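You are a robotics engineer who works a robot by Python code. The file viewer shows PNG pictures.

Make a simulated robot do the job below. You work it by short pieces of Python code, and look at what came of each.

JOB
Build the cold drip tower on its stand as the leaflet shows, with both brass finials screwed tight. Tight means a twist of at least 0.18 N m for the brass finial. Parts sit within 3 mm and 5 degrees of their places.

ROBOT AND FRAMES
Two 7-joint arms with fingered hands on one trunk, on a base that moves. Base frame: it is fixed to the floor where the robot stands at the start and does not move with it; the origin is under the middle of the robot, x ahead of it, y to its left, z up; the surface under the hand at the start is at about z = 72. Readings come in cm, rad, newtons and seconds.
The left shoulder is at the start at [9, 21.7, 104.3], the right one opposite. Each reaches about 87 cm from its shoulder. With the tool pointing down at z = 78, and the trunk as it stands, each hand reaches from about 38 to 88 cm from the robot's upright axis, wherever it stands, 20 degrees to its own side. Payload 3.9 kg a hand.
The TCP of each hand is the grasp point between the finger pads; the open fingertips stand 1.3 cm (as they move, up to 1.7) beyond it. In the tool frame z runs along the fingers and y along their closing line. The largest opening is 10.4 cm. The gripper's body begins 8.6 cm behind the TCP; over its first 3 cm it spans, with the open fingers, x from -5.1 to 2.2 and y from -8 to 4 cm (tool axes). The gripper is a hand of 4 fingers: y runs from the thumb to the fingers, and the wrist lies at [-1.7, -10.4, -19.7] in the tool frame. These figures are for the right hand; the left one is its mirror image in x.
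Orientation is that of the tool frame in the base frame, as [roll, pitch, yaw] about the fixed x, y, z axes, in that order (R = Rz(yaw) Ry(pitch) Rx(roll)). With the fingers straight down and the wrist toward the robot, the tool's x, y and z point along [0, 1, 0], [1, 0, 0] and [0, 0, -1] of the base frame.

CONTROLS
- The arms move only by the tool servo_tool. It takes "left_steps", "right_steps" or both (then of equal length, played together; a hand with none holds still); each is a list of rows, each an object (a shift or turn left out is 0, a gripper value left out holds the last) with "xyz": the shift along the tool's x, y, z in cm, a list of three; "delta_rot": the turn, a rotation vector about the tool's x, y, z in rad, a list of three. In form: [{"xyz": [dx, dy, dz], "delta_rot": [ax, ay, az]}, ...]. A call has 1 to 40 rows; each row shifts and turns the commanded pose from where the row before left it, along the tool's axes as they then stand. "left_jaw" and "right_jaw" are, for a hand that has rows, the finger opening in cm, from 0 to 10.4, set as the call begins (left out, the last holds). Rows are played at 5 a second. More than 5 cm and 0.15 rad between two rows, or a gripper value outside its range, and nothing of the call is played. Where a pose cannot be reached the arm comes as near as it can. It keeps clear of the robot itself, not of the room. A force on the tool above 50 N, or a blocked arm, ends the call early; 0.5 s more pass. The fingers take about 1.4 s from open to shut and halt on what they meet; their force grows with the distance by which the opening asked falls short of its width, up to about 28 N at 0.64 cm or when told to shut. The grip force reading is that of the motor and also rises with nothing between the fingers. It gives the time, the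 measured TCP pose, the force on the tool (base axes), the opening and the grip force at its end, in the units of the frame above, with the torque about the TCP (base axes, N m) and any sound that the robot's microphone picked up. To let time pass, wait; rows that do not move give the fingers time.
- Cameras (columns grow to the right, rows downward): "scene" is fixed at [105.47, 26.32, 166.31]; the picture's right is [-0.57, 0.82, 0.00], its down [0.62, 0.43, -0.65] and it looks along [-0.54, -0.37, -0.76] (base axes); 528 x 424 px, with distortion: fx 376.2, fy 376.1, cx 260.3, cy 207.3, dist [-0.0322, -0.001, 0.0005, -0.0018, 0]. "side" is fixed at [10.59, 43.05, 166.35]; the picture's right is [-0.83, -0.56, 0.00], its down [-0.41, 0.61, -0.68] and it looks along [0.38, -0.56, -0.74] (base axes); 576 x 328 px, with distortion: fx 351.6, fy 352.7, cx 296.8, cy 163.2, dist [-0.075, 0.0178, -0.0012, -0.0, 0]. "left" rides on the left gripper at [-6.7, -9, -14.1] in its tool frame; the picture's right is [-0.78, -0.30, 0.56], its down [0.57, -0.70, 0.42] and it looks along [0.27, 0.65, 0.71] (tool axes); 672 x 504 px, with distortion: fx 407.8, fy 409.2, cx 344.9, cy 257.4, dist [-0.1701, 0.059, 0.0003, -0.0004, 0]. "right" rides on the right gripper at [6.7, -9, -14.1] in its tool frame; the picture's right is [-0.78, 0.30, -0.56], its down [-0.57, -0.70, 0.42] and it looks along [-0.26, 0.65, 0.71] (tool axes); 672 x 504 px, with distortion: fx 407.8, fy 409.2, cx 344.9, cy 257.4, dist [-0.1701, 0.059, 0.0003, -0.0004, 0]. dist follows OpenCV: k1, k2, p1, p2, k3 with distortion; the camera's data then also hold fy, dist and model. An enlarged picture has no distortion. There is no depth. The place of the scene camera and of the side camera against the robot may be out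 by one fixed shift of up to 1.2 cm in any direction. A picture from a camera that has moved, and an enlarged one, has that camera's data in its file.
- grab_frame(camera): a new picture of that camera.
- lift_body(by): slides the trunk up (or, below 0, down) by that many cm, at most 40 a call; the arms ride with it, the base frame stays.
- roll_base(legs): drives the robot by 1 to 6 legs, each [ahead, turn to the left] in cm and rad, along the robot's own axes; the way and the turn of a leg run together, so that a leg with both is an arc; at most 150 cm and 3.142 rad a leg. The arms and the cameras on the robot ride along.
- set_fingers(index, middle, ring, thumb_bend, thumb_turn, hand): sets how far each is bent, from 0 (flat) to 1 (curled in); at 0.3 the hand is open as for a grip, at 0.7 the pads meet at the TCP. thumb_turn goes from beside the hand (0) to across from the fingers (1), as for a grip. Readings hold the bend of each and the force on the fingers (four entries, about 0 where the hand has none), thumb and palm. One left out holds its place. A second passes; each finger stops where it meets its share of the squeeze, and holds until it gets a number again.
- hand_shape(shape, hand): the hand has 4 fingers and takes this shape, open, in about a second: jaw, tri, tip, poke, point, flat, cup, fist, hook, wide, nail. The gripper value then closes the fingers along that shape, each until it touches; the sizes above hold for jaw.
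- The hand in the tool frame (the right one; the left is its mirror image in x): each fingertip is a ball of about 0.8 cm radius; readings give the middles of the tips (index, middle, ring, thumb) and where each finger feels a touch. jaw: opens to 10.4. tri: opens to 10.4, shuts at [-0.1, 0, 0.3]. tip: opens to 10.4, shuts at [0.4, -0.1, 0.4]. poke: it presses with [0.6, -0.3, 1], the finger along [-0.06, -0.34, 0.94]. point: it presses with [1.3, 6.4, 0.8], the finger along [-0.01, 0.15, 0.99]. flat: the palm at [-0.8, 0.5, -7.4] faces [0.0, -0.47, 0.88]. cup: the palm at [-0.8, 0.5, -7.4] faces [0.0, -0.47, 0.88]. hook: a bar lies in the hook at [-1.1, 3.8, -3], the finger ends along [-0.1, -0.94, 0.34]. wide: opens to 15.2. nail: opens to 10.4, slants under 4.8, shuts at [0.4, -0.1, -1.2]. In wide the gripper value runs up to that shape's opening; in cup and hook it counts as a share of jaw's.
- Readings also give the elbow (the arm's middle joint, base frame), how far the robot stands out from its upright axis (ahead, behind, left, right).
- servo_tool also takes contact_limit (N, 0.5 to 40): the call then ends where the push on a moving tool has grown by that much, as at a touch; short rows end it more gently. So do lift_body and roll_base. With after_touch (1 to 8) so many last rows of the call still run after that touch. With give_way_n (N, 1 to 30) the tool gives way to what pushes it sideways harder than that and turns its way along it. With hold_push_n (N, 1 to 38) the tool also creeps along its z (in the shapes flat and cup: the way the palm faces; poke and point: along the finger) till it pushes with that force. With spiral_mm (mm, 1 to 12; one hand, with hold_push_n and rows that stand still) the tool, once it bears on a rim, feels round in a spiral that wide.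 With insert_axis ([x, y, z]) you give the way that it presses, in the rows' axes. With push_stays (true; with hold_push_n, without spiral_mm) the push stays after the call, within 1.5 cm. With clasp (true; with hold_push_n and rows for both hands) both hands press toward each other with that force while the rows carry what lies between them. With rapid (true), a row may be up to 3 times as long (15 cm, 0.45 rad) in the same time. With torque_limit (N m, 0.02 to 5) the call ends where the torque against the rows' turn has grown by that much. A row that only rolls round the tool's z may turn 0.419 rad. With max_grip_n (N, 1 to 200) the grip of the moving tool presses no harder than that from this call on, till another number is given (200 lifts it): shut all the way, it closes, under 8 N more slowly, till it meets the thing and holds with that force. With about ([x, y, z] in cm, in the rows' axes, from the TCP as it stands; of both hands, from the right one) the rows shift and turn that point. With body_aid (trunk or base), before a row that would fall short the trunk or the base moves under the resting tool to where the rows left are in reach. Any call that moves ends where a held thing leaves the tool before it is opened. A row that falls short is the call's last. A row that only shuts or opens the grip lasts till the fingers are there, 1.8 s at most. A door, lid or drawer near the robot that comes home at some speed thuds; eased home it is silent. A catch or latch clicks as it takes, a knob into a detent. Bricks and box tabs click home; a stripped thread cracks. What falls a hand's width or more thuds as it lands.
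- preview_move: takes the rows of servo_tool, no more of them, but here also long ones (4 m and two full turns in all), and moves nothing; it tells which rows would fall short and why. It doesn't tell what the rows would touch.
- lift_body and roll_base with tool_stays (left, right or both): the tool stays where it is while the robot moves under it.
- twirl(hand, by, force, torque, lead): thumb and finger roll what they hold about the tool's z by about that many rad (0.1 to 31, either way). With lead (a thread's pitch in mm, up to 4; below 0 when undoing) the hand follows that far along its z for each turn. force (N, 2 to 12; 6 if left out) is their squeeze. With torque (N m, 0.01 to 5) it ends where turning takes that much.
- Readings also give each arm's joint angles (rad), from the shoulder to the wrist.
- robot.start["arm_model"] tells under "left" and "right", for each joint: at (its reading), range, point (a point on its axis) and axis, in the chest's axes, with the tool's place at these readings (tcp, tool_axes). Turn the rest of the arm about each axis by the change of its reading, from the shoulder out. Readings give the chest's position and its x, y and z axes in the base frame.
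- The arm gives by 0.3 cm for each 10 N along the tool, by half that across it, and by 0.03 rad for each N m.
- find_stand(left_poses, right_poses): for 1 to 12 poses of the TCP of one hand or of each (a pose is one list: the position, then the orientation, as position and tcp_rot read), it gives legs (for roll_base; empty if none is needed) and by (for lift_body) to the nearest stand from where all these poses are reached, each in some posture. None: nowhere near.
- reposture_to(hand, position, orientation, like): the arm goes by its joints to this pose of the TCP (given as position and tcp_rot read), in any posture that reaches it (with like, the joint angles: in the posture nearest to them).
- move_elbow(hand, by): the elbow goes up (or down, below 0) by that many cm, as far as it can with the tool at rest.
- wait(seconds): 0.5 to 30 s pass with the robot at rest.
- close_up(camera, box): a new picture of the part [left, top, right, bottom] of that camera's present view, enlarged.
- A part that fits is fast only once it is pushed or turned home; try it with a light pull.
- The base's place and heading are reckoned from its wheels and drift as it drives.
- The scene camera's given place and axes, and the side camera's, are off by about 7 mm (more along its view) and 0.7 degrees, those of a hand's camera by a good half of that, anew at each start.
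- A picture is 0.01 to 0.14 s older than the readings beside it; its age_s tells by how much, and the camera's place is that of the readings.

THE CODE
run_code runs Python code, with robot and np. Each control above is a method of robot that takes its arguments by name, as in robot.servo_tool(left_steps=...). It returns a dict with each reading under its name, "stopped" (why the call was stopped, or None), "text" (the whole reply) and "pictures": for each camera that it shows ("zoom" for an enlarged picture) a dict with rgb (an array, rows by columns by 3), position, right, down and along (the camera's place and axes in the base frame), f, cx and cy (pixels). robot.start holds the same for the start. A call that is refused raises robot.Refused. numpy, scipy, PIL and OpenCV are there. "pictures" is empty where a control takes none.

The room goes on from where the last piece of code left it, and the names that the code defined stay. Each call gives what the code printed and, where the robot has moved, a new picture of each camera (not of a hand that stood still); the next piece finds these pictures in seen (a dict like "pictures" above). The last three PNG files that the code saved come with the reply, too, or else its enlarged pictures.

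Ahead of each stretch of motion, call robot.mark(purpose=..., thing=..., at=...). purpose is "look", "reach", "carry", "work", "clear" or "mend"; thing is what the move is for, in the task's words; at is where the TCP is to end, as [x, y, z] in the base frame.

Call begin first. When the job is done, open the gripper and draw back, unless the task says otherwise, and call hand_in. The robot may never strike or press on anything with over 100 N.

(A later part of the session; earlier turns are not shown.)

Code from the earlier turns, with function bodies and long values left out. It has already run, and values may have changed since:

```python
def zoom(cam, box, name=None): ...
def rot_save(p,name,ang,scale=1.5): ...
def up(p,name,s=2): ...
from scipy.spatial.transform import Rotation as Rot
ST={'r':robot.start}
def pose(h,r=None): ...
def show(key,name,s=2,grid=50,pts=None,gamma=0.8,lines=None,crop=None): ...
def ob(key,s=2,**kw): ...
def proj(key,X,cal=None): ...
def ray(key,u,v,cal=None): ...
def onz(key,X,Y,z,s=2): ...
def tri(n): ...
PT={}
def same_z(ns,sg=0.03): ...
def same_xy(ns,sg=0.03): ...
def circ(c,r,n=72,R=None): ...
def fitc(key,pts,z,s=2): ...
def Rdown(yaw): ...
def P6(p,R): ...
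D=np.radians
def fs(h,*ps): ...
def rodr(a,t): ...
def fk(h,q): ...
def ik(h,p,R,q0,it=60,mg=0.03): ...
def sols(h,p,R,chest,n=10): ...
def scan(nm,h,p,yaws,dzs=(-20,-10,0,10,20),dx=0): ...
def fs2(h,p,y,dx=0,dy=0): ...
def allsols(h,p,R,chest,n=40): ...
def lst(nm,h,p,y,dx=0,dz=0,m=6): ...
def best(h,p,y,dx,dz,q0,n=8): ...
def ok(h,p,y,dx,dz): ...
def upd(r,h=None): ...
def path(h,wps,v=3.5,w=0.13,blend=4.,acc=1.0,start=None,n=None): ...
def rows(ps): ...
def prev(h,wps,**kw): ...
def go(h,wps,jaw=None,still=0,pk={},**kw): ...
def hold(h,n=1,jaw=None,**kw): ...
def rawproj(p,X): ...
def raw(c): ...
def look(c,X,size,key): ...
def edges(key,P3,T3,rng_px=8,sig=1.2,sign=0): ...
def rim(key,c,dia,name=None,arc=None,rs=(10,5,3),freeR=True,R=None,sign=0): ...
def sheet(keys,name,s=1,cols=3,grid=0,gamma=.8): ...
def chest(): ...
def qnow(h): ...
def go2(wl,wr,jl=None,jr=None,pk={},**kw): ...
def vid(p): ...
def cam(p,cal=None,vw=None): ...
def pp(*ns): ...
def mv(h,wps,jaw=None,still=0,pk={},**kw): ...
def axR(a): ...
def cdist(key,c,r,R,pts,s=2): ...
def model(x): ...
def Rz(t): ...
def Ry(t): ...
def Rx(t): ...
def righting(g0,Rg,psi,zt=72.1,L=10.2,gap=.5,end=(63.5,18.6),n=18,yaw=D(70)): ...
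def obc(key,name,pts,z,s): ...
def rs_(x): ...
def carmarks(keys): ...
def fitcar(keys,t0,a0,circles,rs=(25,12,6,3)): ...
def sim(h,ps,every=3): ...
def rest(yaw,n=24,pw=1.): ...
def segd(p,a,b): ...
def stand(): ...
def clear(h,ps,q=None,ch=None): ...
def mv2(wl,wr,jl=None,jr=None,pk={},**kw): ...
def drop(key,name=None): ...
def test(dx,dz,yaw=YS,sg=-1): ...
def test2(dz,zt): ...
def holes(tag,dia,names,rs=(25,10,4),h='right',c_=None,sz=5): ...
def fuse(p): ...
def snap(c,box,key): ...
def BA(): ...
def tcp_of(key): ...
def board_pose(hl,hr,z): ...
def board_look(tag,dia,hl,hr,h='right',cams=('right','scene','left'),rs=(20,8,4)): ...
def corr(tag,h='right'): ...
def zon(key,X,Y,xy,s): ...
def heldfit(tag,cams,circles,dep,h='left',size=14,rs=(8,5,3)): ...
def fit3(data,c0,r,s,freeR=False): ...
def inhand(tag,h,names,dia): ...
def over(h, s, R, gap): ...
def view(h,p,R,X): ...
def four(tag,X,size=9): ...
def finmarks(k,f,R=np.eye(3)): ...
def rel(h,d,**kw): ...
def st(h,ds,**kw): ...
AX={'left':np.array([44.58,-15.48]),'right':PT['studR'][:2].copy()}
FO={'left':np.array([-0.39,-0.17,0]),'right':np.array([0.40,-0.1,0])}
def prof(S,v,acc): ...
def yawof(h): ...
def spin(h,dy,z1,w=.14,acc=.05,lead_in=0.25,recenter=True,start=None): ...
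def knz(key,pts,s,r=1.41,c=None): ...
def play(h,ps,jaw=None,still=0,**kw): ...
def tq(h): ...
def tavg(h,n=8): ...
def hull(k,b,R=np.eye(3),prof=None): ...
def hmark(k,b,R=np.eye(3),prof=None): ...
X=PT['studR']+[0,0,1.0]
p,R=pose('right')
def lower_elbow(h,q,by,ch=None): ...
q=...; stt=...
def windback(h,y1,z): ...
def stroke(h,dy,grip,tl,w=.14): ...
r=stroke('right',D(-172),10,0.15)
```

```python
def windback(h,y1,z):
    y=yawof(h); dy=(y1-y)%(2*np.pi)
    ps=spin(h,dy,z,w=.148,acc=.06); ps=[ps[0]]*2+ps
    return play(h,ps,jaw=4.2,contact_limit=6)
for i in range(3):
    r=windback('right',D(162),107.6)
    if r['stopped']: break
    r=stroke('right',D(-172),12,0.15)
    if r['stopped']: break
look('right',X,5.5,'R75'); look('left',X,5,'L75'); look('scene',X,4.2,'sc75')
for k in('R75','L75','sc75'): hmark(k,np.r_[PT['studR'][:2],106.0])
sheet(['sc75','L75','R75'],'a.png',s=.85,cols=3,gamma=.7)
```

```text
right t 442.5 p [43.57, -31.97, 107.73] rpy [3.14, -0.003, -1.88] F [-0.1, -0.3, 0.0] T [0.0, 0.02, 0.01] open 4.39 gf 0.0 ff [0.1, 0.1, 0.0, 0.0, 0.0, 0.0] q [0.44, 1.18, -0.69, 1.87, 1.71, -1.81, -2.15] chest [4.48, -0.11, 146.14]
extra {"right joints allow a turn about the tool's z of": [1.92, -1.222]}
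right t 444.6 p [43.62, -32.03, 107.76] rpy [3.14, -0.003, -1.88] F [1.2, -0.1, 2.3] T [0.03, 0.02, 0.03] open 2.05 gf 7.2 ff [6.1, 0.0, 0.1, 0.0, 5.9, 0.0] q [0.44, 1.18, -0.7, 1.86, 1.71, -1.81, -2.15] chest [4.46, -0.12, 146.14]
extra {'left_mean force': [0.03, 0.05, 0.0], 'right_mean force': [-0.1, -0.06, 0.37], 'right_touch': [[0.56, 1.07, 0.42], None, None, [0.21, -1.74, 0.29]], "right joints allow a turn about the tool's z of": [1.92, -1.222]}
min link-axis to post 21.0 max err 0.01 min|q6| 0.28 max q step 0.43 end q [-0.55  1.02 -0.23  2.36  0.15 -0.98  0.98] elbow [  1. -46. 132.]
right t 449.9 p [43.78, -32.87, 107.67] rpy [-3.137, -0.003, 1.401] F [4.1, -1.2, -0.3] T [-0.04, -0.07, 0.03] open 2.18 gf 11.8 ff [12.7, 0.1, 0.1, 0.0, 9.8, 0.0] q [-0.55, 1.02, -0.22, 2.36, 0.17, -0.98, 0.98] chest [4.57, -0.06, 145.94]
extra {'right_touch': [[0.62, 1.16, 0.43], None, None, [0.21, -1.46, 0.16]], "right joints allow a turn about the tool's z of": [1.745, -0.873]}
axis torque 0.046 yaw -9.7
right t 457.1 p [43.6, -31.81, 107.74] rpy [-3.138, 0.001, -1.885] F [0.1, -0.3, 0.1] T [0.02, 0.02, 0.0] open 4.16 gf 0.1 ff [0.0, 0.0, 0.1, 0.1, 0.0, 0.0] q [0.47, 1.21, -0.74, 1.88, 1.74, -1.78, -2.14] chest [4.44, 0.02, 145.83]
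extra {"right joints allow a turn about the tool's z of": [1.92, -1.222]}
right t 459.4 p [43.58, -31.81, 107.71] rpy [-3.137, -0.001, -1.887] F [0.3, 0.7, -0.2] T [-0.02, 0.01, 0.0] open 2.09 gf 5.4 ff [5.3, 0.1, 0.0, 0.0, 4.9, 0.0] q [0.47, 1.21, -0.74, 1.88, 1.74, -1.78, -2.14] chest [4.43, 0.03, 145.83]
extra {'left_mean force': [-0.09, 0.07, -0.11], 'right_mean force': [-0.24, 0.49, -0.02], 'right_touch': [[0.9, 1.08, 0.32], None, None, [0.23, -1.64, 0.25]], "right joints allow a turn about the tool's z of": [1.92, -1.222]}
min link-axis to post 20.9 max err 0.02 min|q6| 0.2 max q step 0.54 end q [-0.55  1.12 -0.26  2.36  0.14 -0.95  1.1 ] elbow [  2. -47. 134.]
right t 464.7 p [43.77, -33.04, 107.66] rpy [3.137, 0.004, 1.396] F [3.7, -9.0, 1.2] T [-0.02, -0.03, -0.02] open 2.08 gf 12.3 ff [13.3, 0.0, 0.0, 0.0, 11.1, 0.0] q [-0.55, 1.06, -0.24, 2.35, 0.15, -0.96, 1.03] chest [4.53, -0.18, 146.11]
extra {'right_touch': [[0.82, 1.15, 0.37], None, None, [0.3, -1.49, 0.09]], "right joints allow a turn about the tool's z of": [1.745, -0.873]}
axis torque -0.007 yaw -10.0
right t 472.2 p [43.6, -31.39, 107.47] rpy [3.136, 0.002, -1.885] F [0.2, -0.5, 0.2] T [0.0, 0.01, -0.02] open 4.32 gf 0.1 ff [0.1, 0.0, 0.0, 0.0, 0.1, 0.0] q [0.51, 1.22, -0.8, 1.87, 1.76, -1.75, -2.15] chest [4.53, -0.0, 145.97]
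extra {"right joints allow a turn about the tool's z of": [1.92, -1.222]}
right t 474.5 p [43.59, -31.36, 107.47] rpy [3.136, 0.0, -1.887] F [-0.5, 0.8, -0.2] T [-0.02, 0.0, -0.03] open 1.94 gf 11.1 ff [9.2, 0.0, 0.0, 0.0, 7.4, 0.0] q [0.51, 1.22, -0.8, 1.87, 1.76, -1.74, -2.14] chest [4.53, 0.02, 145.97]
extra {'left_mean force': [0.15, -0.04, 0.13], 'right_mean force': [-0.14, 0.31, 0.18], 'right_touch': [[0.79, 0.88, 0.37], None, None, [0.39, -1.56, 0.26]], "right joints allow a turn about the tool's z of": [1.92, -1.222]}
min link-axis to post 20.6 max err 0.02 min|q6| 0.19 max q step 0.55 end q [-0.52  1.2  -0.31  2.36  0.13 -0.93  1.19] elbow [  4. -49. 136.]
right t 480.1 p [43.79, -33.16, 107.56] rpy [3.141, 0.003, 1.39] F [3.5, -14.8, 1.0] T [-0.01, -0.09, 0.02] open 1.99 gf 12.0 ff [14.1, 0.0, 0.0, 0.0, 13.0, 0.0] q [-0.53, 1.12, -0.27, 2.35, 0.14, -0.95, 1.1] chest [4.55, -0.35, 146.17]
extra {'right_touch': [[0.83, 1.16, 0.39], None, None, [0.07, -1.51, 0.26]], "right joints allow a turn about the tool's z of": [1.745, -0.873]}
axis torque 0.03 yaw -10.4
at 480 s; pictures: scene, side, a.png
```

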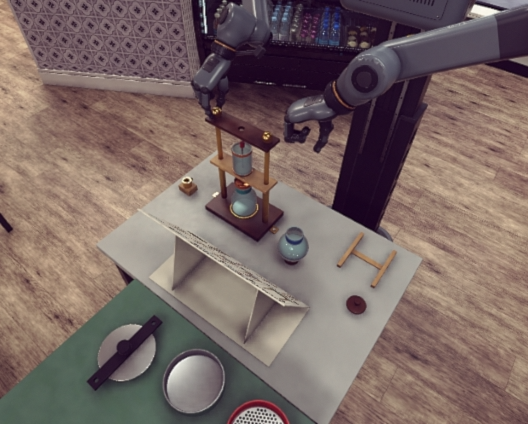

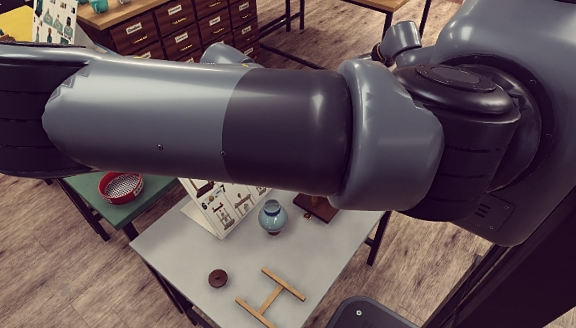

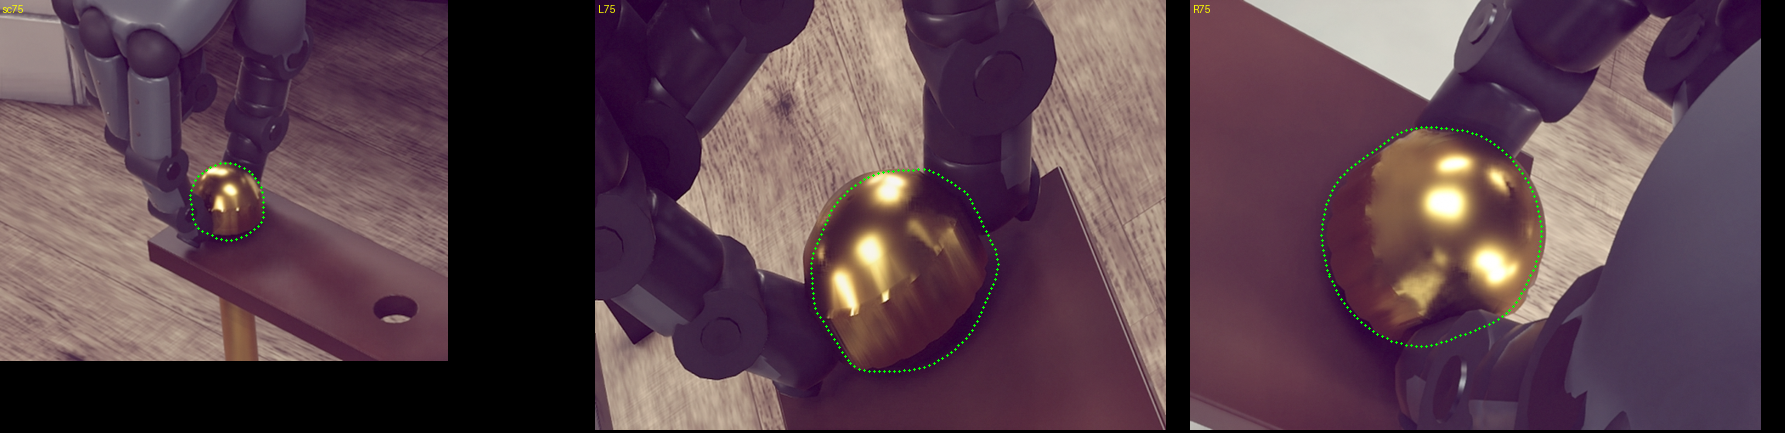

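```python
r=hold('right',4,jaw=4.4)
p,R=pose('right'); print('axis by hand',(p+R@FO['right'])[:2],'wanted',AX['right'])
look('right',X,5.5,'R76'); look('left',X,5,'L76'); look('scene',X,4.2,'sc76')
for k in('R76','L76','sc76'): hmark(k,np.r_[PT['studR'][:2],106.1])
sheet(['sc76','L76','R76'],'a.png',s=1.25,cols=2,gamma=.7)
```

```text
right t 483.3 p [43.79, -33.43, 107.37] rpy [3.141, 0.009, 1.388] F [-0.2, 0.9, -0.1] T [0.0, -0.01, 0.0] open 4.45 gf 0.0 ff [0.1, 0.1, 0.1, 0.1, 0.1, 0.0] q [-0.55, 1.13, -0.26, 2.34, 0.15, -0.94, 1.1] chest [4.39, -0.01, 146.08]
extra {'left_mean force': [-0.08, 0.07, -0.1], 'right_mean force': [0.26, -0.79, 0.18], "right joints allow a turn about the tool's z of": [1.745, -0.698]}
axis by hand [ 43.764 -33.019] wanted [ 43.74 -32.44]
at 483 s; pictures: scene, right, left, side, a.png
```

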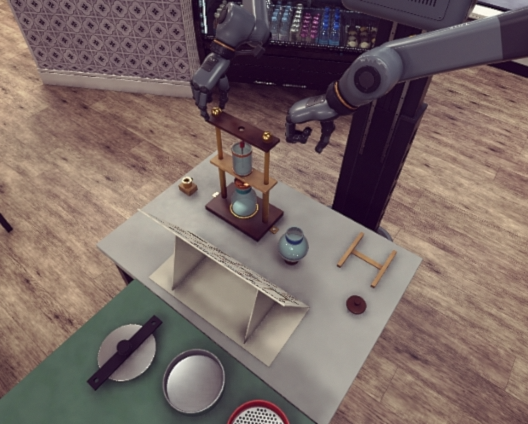

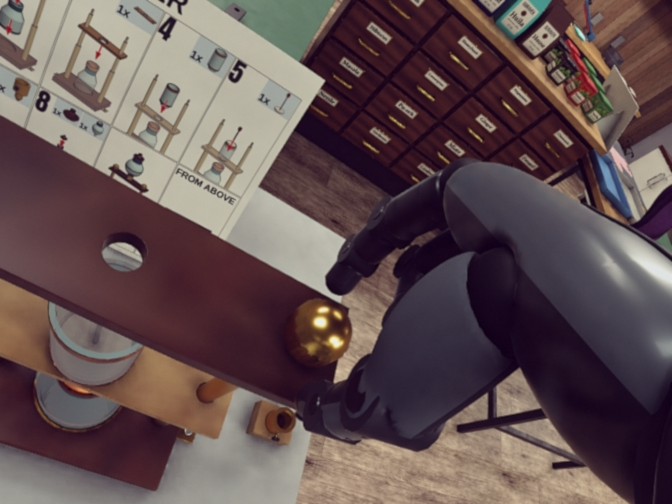

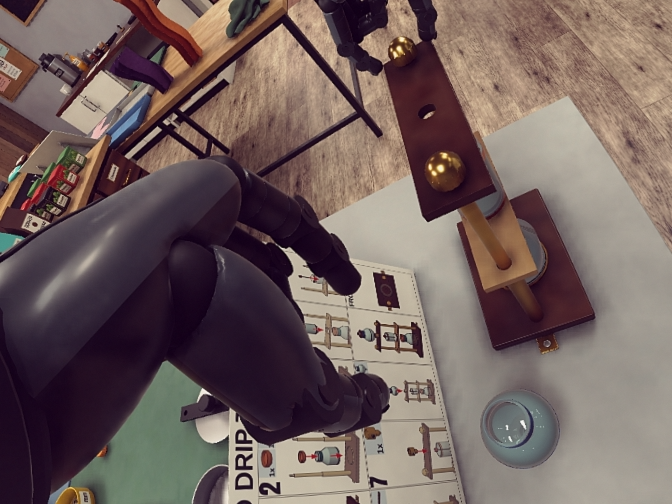

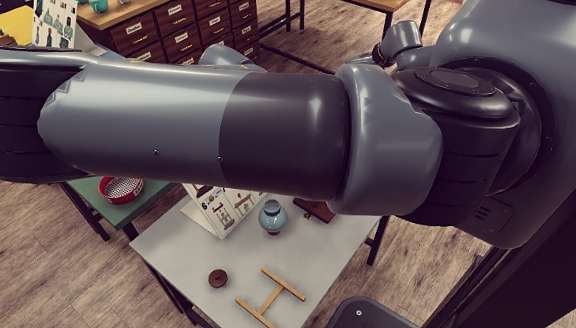

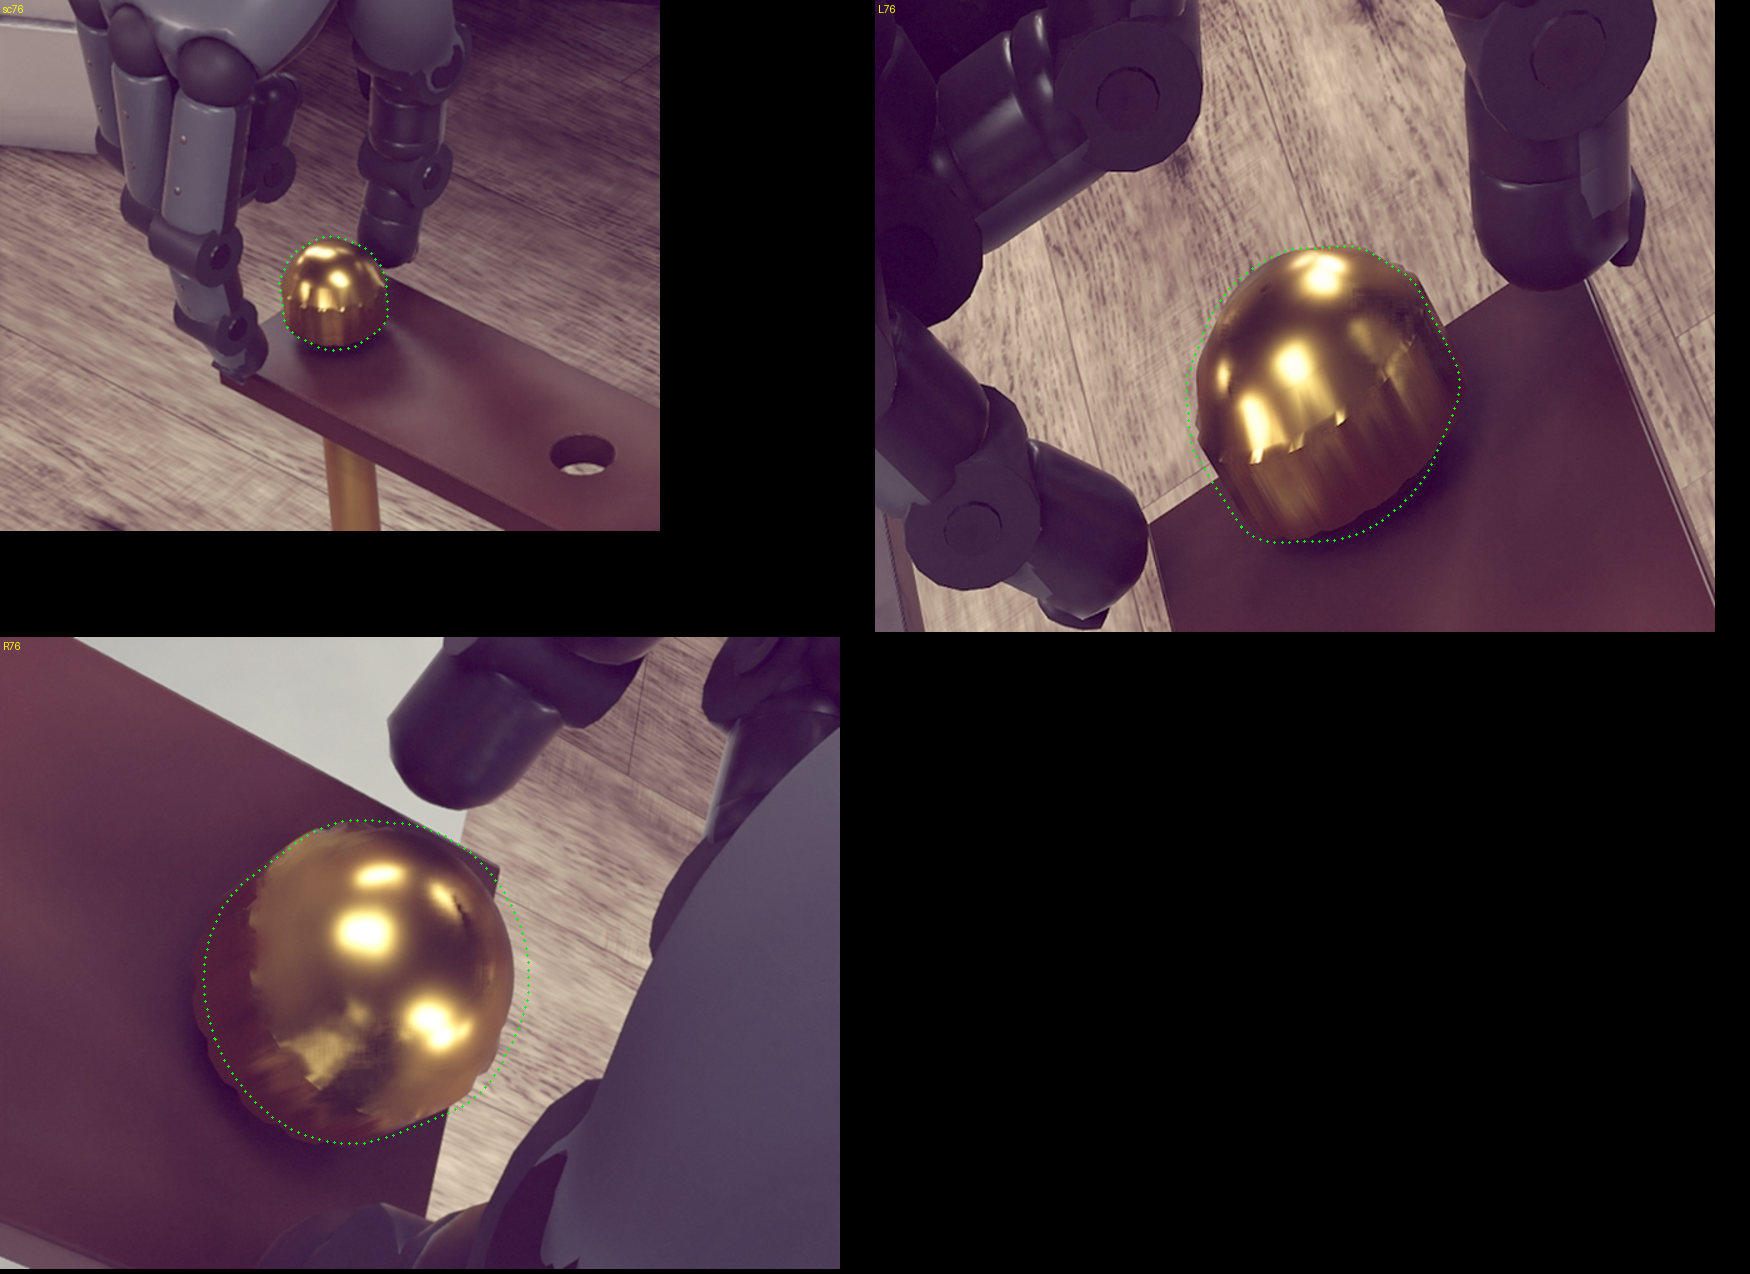

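```python
def orbit(h,dy,dz,w=.13,acc=.045):
    p0,R0=pose(h); a=np.r_[AX[h],p0[2]]; out=[(p0,R0)]
    for s in prof(abs(dy),w,acc):
        Q=Rot.from_rotvec([0,0,dy*s]).as_matrix(); out.append((a+Q@(p0-a)+[0,0,dz*s],Q@R0))
    return out
def stroke(h,dy,grip,tl,w=.13):
    r=hold(h,5,jaw=0,max_grip_n=grip); p,R=pose(h); print('axis by hand',(p+R@FO[h])[:2])
    if not(1.6<r[h+'_opening']<2.7) or np.linalg.norm(r[h+'_ft_force'])>8: raise RuntimeError('grip off')
    r=play(h,orbit(h,dy,0.125*dy/6.283,w),torque_limit=tl); print('axis torque',tq(h),'yaw',round(np.degrees(yawof(h)),1)); return r
def windback(h,y1,z):
    y=yawof(h); dy=(y1-y)%(2*np.pi)
    return play(h,spin(h,dy,z,w=.148,acc=.06),jaw=4.2,contact_limit=6)
r=windback('right',D(162),107.55)
p,R=pose('right'); e=np.linalg.norm((p+R@FO['right'])[:2]-AX['right']); print('off axis',e)
if e<0.3: r=stroke('right',D(-165),14,0.2)
```

```text
right t 488.4 p [43.58, -30.93, 107.97] rpy [3.14, 0.009, -1.88] F [0.7, -0.8, 0.6] T [0.02, -0.03, -0.01] open 4.23 gf 0.1 ff [0.1, 0.0, 0.1, 0.0, 0.1, 0.1] q [0.55, 1.24, -0.85, 1.88, 1.78, -1.71, -2.15] chest [4.41, -0.05, 146.32]
extra {"right joints allow a turn about the tool's z of": [1.92, -1.396]}
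off axis 1.1142676172450832
at 488 s; pictures: scene, right, side
```

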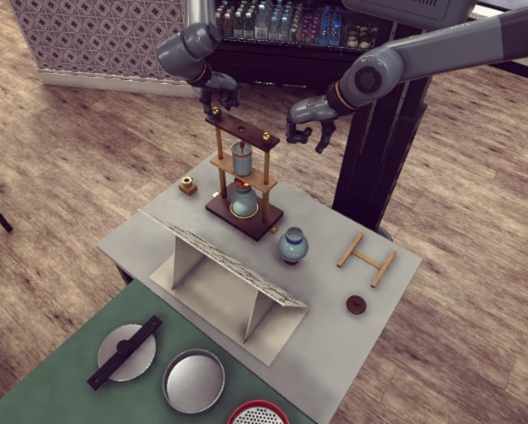

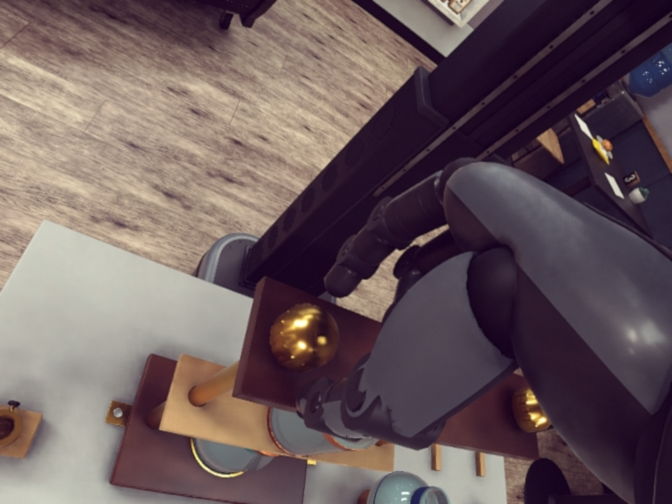

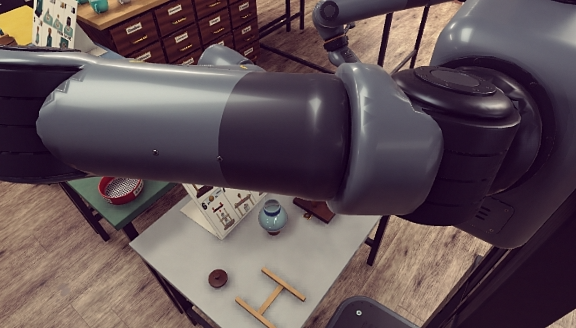

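```python
def cmdoff(h):
    t=robot.preview_move(**{h+'_steps':[{'xyz':[0,0,0]}]})['text']; import ast
    tips=np.array(ast.literal_eval(t[t.index('[['):t.index(']]')+2])); p,R=pose(h)
    return (tips-np.array([p+R@np.array(x) for x in ST['r'][h+'_fingertips']])).mean(0)
print('commanded minus measured',cmdoff('right'))
if np.linalg.norm(cmdoff('right'))<0.25:
    p,R=pose('right'); Rn=Rdown(yawof('right')); tgt=np.r_[AX['right']-(Rn@FO['right'])[:2],107.55]
    robot.mark(purpose='mend',thing='right brass finial',at=[round(float(x),1) for x in tgt])
    r=mv('right',[(tgt,Rn)],pk=dict(v=.4,acc=.2),contact_limit=4)
    p,R=pose('right'); e=np.linalg.norm((p+R@FO['right'])[:2]-AX['right']); print('off axis',e)
    robot.mark(purpose='work',thing='right brass finial',at=[43.7,-32.4,107.4])
    if e<0.3: r=stroke('right',D(-165),14,0.2); print(cmdoff('right'))
```

```text
commanded minus measured [-0.011  0.132 -0.169]
right t 489.8 p [43.81, -31.99, 107.49] rpy [3.134, 0.0, -1.879] F [-1.2, 0.1, 0.6] T [0.04, 0.02, 0.02] open 4.25 gf 0.0 ff [0.0, 0.0, 0.0, 0.0, 0.0, 0.0] q [0.55, 1.24, -0.85, 1.85, 1.78, -1.72, -2.17] chest [4.44, -0.07, 146.32]
extra {"right joints allow a turn about the tool's z of": [1.92, -1.222]}
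off axis 0.05843469016602605
right t 492.3 p [43.78, -32.04, 107.45] rpy [3.134, 0.0, -1.879] F [0.3, -1.4, 0.0] T [-0.02, -0.01, -0.01] open 2.32 gf 14.2 ff [11.7, 0.1, 0.1, 0.1, 11.6, 0.0] q [0.55, 1.24, -0.85, 1.85, 1.78, -1.72, -2.17] chest [4.48, -0.05, 146.2]
extra {'left_mean force': [-0.05, -0.06, 0.06], 'right_mean force': [-0.26, -0.73, -0.06], 'right_touch': [[0.59, 1.23, 0.36], None, None, [0.19, -1.54, 0.26]], "right joints allow a turn about the tool's z of": [1.92, -1.222]}
axis by hand [ 43.754 -32.451]
right t 497.8 p [43.8, -32.71, 107.42] rpy [3.129, 0.0, 1.524] F [-0.3, -4.7, -1.0] T [0.0, -0.02, 0.03] open 2.09 gf 13.3 ff [12.0, 0.0, 0.0, 0.0, 13.7, 0.0] q [-0.56, 1.23, -0.26, 2.34, 0.18, -0.81, 1.06] chest [4.67, -0.19, 146.12]
extra {'right_touch': [[0.61, 1.19, 0.39], None, None, [0.15, -1.52, 0.2]], "right joints allow a turn about the tool's z of": [1.92, -0.698]}
axis torque 0.025 yaw -2.7
[ 0.02   0.001 -0.034]
at 498 s; pictures: scene, right, side
```

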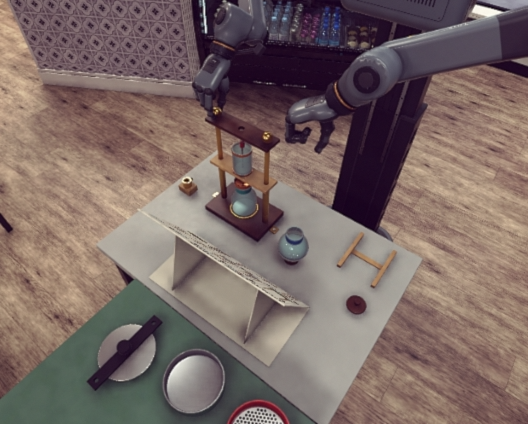

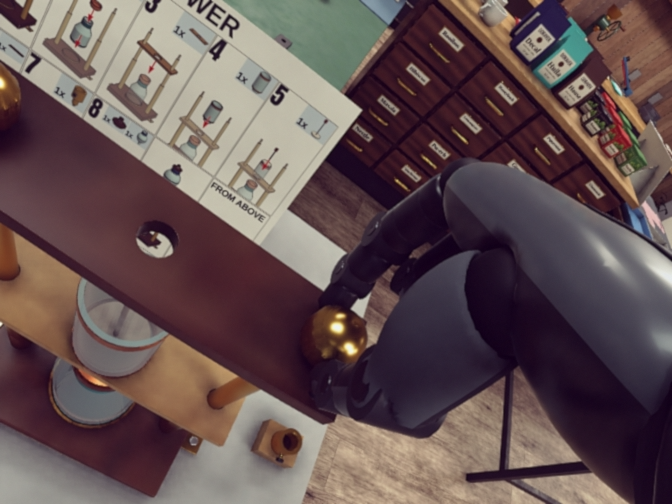

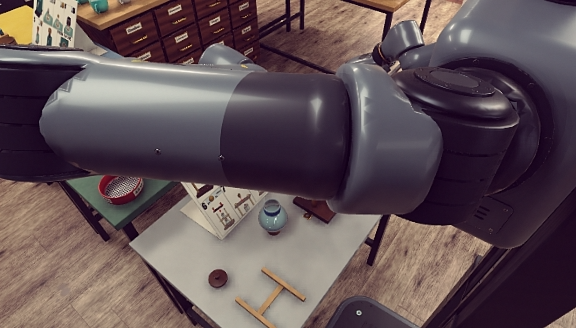

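```python
p0=np.array([43.78,-32.04,107.45]); R0=Rot.from_euler('xyz',[3.134,0,-1.879]).as_matrix(); Q=Rot.from_rotvec([0,0,D(-165)]).as_matrix(); a=np.r_[AX['right'],p0[2]]
cmd=(a+Q@(p0-a)-[0,0,.057],Q@R0); print(cmd[0])
y=np.arctan2(cmd[1][1,1],cmd[1][0,1])
ps=spin('right',D(162)-y,107.52,w=.148,acc=.06,start=cmd); ps=[ps[0]]*2+ps
r=play('right',ps,jaw=4.2,contact_limit=7)
p,R=pose('right'); e=np.linalg.norm((p+R@FO['right'])[:2]-AX['right']); print('off axis',e)
if e<0.3 and not r['stopped']:
    r=stroke('right',D(-165),16,0.24,w=.1)
look('right',X,5.5,'R77'); look('left',X,5,'L77'); look('scene',X,4.2,'sc77')
for k in('R77','L77','sc77'): hmark(k,np.r_[PT['studR'][:2],106.0])
sheet(['sc77','L77','R77'],'a.png',s=.85,cols=3,gamma=.7)
```

```text
[ 43.805 -32.837 107.393]
right t 505.3 p [43.86, -31.82, 107.56] rpy [-3.134, 0.0, -1.879] F [-0.3, 0.2, -0.9] T [0.02, -0.01, 0.01] open 4.02 gf 0.2 ff [0.0, 0.1, 0.0, 0.0, 0.0, 0.1] q [0.59, 1.26, -0.91, 1.87, 1.8, -1.68, -2.17] chest [4.47, 0.03, 146.21]
extra {"right joints allow a turn about the tool's z of": [1.92, -1.222]}
off axis 0.228700770851933
right t 507.3 p [43.81, -31.84, 107.52] rpy [-3.136, 0.0, -1.88] F [-1.8, 0.1, -0.2] T [0.0, 0.04, -0.03] open 1.79 gf 15.6 ff [16.2, 0.0, 0.0, 0.0, 13.7, 0.0] q [0.59, 1.26, -0.91, 1.86, 1.8, -1.68, -2.17] chest [4.47, -0.05, 146.24]
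extra {'left_mean force': [-0.04, 0.0, -0.09], 'right_mean force': [-1.28, 0.26, -0.03], 'right_touch': [[0.8, 1.1, 0.52], None, None, [0.01, -1.51, 0.28]], "right joints allow a turn about the tool's z of": [1.92, -1.222]}
axis by hand [ 43.784 -32.251]
right t 514.0 p [43.85, -33.12, 107.6] rpy [-3.14, -0.001, 1.527] F [3.0, 1.8, -1.0] T [0.03, -0.02, 0.08] open 1.6 gf 16.6 ff [14.8, 0.1, 0.0, 0.1, 12.2, 0.0] q [-0.55, 1.35, -0.29, 2.33, 0.18, -0.75, 1.18] chest [4.54, -0.02, 146.1]
extra {'right_touch': [[0.72, 1.13, 0.5], None, None, [-0.03, -1.49, 0.34]], "right joints allow a turn about the tool's z of": [1.396, -0.698]}
axis torque 0.094 yaw -2.5
at 514 s; pictures: scene, right, side, a.png
```

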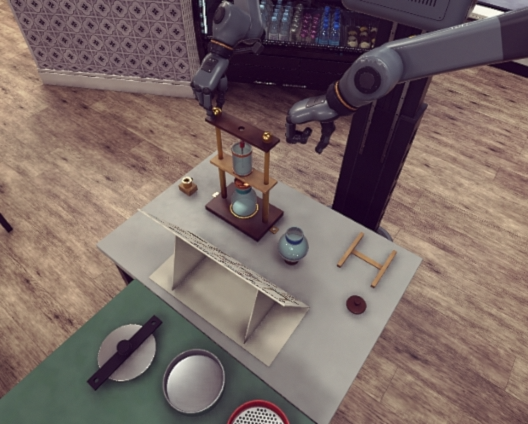

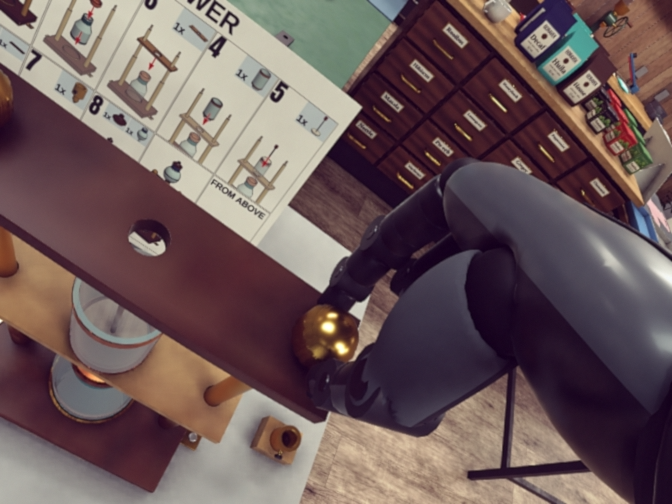

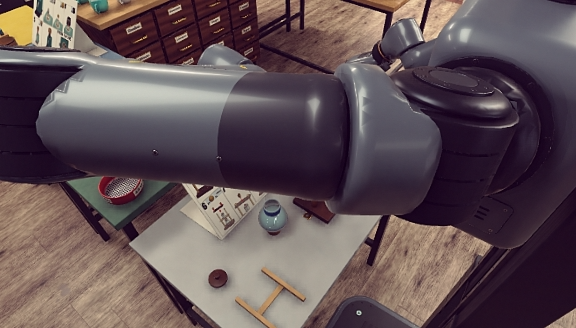

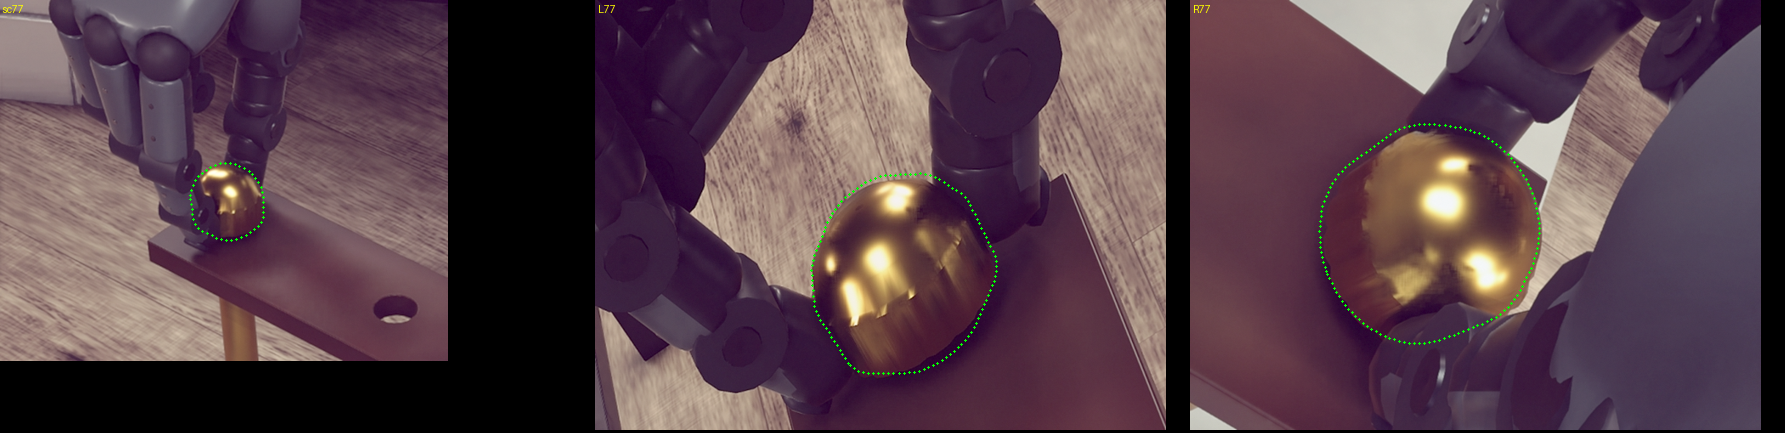

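```python
p0=np.array([43.83,-31.83,107.54]); R0=Rot.from_euler('xyz',[-3.135,0,-1.88]).as_matrix(); a=np.r_[AX['right'],p0[2]]
cmd=(a+Q@(p0-a)-[0,0,.057],Q@R0); print(cmd[0])
y=np.arctan2(cmd[1][1,1],cmd[1][0,1])
ps=spin('right',D(135)-y,107.42,w=.148,acc=.06,start=cmd); ps=[ps[0]]*2+ps
r=play('right',ps,jaw=4.2,contact_limit=7)
p,R=pose('right'); e=(p+R@FO['right'])[:2]-AX['right']; print('off axis',e,'tool',R.T@np.r_[e,0])
look('right',X,5.5,'R78'); look('left',X,5,'L78'); look('scene',X,4.2,'sc78')
for k in('R78','L78','sc78'): hmark(k,np.r_[PT['studR'][:2],106.0])
sheet(['sc78','L78','R78'],'a.png',s=.85,cols=3,gamma=.7)
```

```text
[ 43.811 -33.053 107.483]
right t 519.5 p [44.0, -32.09, 107.57] rpy [3.141, -0.001, -2.352] F [-0.3, -0.1, -0.3] T [0.0, 0.0, 0.01] open 4.24 gf 0.0 ff [0.0, 0.1, 0.0, 0.1, 0.1, 0.0] q [0.55, 1.38, -0.9, 1.85, 1.98, -1.43, -1.91] chest [4.34, 0.0, 146.22]
extra {"right joints allow a turn about the tool's z of": [1.396, -1.745]}
off axis [ 0.049 -0.004] tool [-0.032 -0.038 -0.   ]
at 520 s; pictures: scene, right, side, a.png
```

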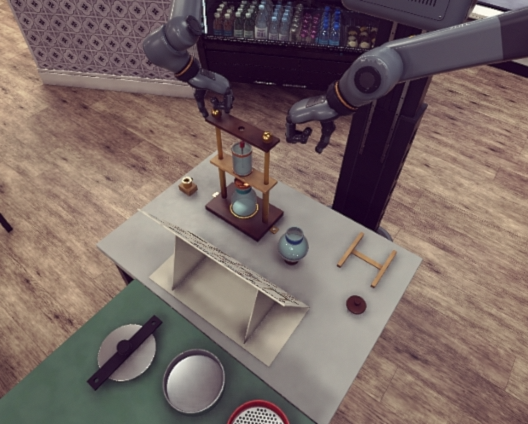

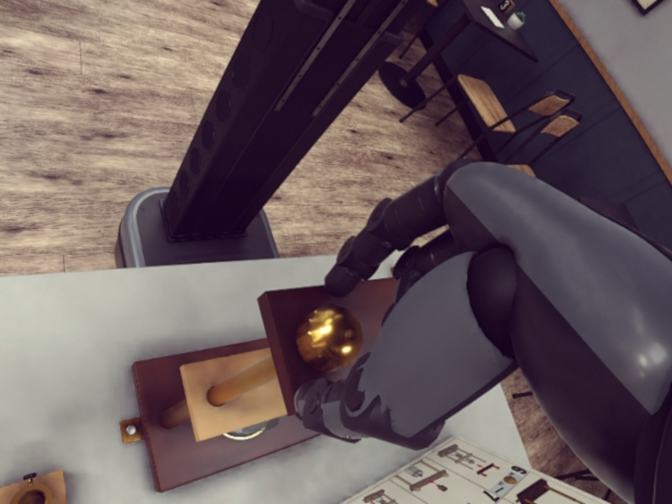

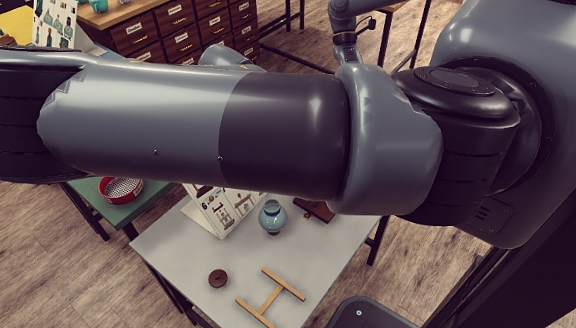

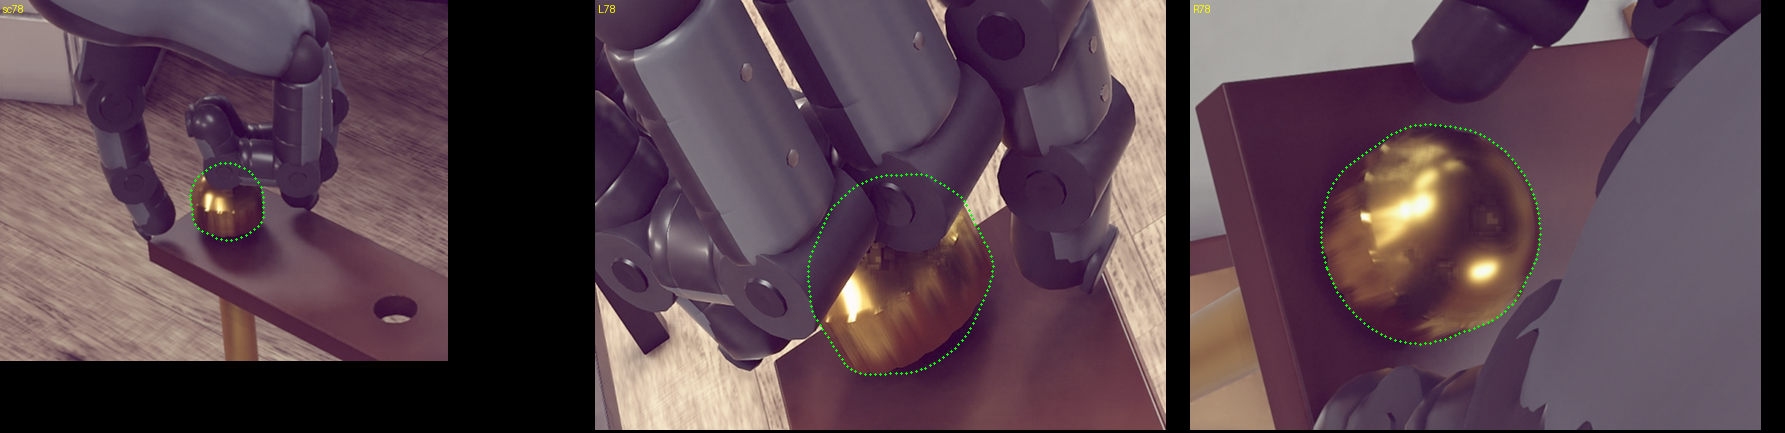

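```python
r=st('right',[(0,0,-0.08),(0,0,-0.08),(0,0,0),(0,0,0),(0,0,0)],right_jaw=0,max_grip_n=16)
if np.linalg.norm(r['right_ft_force'])<8 and r['right_opening']>1.7:
    r=play('right',orbit('right',D(-110),-0.03,w=.08,acc=.03),torque_limit=0.24); print('axis',tq('right'),'yaw',np.degrees(yawof('right')))
    for i in range(2):
        r=upd(robot.wait(seconds=0.5),'right'); print('axis',tq('right'))
```

```text
right t 521.8 p [43.87, -32.01, 107.4] rpy [3.141, 0.0, -2.357] F [-1.2, 1.4, 2.4] T [-0.01, 0.04, -0.06] open 1.96 gf 16.3 ff [16.9, 0.1, 0.1, 0.1, 14.8, 0.0] q [0.55, 1.38, -0.9, 1.85, 1.98, -1.43, -1.91] chest [4.43, -0.07, 146.15]
extra {'left_mean force': [-0.05, -0.01, 0.18], 'right_mean force': [-1.66, 1.13, 1.51], 'right_touch': [[0.76, 1.08, 0.38], None, None, [0.04, -1.44, 0.22]], "right joints allow a turn about the tool's z of": [1.396, -1.745]}
right t 524.0 p [43.93, -32.08, 107.37] rpy [3.138, -0.007, -2.818] F [-1.8, -1.0, 1.3] T [-0.02, 0.03, 0.19] open 1.87 gf 16.1 ff [18.4, 0.0, 0.0, 0.1, 17.7, 0.0] q [0.43, 1.5, -0.83, 1.91, 2.09, -1.15, -1.64] chest [4.55, -0.0, 146.17]
STOPPED: stopped in row 8 (right hand): the torque grew by the amount asked; the commanded pose is now the measured one
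extra {'right_touch': [[0.7, 0.97, 0.4], None, None, [-0.02, -1.49, 0.22]], "right joints allow a turn about the tool's z of": [0.873, -2.269], 'stopped in row 8 (right hand)': 'the torque grew by the amount asked; the commanded pose is now the measured one'}
axis 0.191 yaw 108.53905243048675
right t 524.5 p [43.93, -32.08, 107.38] rpy [3.14, -0.007, -2.814] F [-0.2, -0.3, 1.2] T [0.01, 0.03, 0.15] open 1.82 gf 16.2 ff [18.1, 0.1, 0.0, 0.1, 17.8, 0.0] q [0.43, 1.49, -0.83, 1.91, 2.09, -1.15, -1.65] chest [4.54, 0.02, 146.17]
extra {'left_mean force': [-0.54, -0.68, 0.18], 'right_mean force': [-0.59, 0.01, 0.52], 'right_touch': [[0.7, 0.96, 0.41], None, None, [-0.01, -1.48, 0.16]]}
axis 0.149
right t 525.0 p [43.95, -32.06, 107.39] rpy [3.136, -0.005, -2.814] F [1.4, 1.0, -0.1] T [-0.03, 0.0, 0.18] open 1.83 gf 16.7 ff [17.7, 0.0, 0.0, 0.0, 17.4, 0.0] q [0.43, 1.49, -0.83, 1.91, 2.08, -1.15, -1.65] chest [4.54, 0.04, 146.17]
extra {'left_mean force': [-0.03, 0.22, 0.14], 'right_mean force': [-0.15, 0.4, 0.48], 'right_touch': [[0.7, 1.02, 0.42], None, None, [0.02, -1.5, 0.23]]}
axis 0.18
at 525 s; pictures: scene, right, side
```

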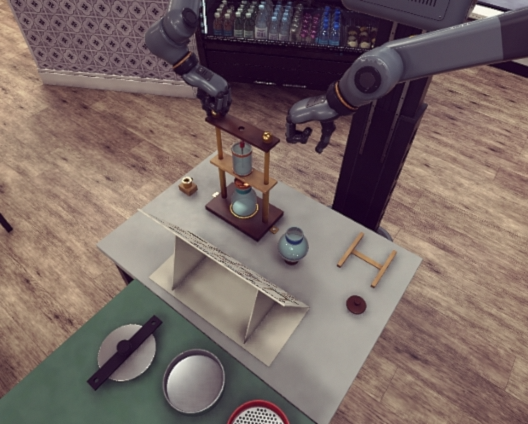

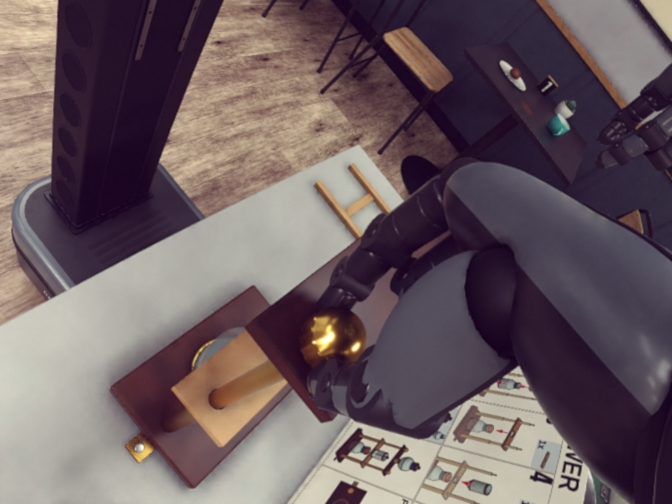

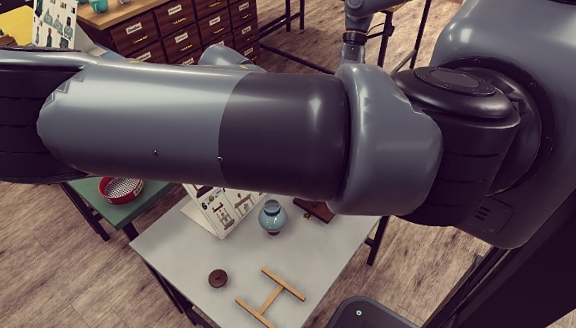

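```python
r=play('right',orbit('right',-0.45,-0.005,w=.035,acc=.02),torque_limit=0.12); print('axis',tq('right'),'yaw',np.degrees(yawof('right')))
for i in range(2):
    r=upd(robot.wait(seconds=0.5),'right'); print('axis',tq('right'))
```

```text
right t 528.2 p [43.99, -32.1, 107.27] rpy [3.136, -0.012, -3.047] F [1.5, 2.3, -0.9] T [0.01, 0.04, 0.28] open 1.87 gf 16.2 ff [19.8, 0.0, 0.0, 0.0, 19.9, 0.0] q [0.36, 1.57, -0.81, 1.96, 2.13, -0.98, -1.5] chest [4.66, 0.11, 146.28]
STOPPED: stopped in row 9 (right hand): the torque grew by the amount asked; the commanded pose is now the measured one
extra {'right_touch': [[0.52, 1.09, 0.36], None, None, [0.11, -1.5, 0.17]], "right joints allow a turn about the tool's z of": [0.698, -2.443], 'stopped in row 9 (right hand)': 'the torque grew by the amount asked; the commanded pose is now the measured one'}
axis 0.287 yaw 95.41591465047543
right t 528.7 p [43.98, -32.1, 107.28] rpy [3.136, -0.012, -3.047] F [2.5, 2.2, 0.0] T [0.03, 0.04, 0.3] open 1.87 gf 16.2 ff [19.7, 0.0, 0.0, 0.1, 19.9, 0.0] q [0.36, 1.57, -0.81, 1.96, 2.13, -0.98, -1.5] chest [4.65, 0.11, 146.28]
extra {'left_mean force': [-0.06, -0.02, -0.22], 'right_mean force': [2.83, 2.0, -0.06], 'right_touch': [[0.6, 1.11, 0.43], None, None, [0.1, -1.5, 0.2]]}
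axis 0.305
right t 529.2 p [43.98, -32.1, 107.28] rpy [3.136, -0.012, -3.047] F [2.4, 2.3, 0.0] T [0.06, 0.0, 0.33] open 1.87 gf 15.8 ff [19.7, 0.1, 0.0, 0.0, 19.9, 0.0] q [0.36, 1.57, -0.81, 1.96, 2.13, -0.98, -1.5] chest [4.65, 0.11, 146.28]
extra {'left_mean force': [-0.3, 0.06, -0.04], 'right_mean force': [2.09, 1.94, 0.05], 'right_touch': [[0.62, 1.12, 0.4], None, None, [0.1, -1.47, 0.23]]}
axis 0.336
at 529 s; pictures: scene, right, side
```

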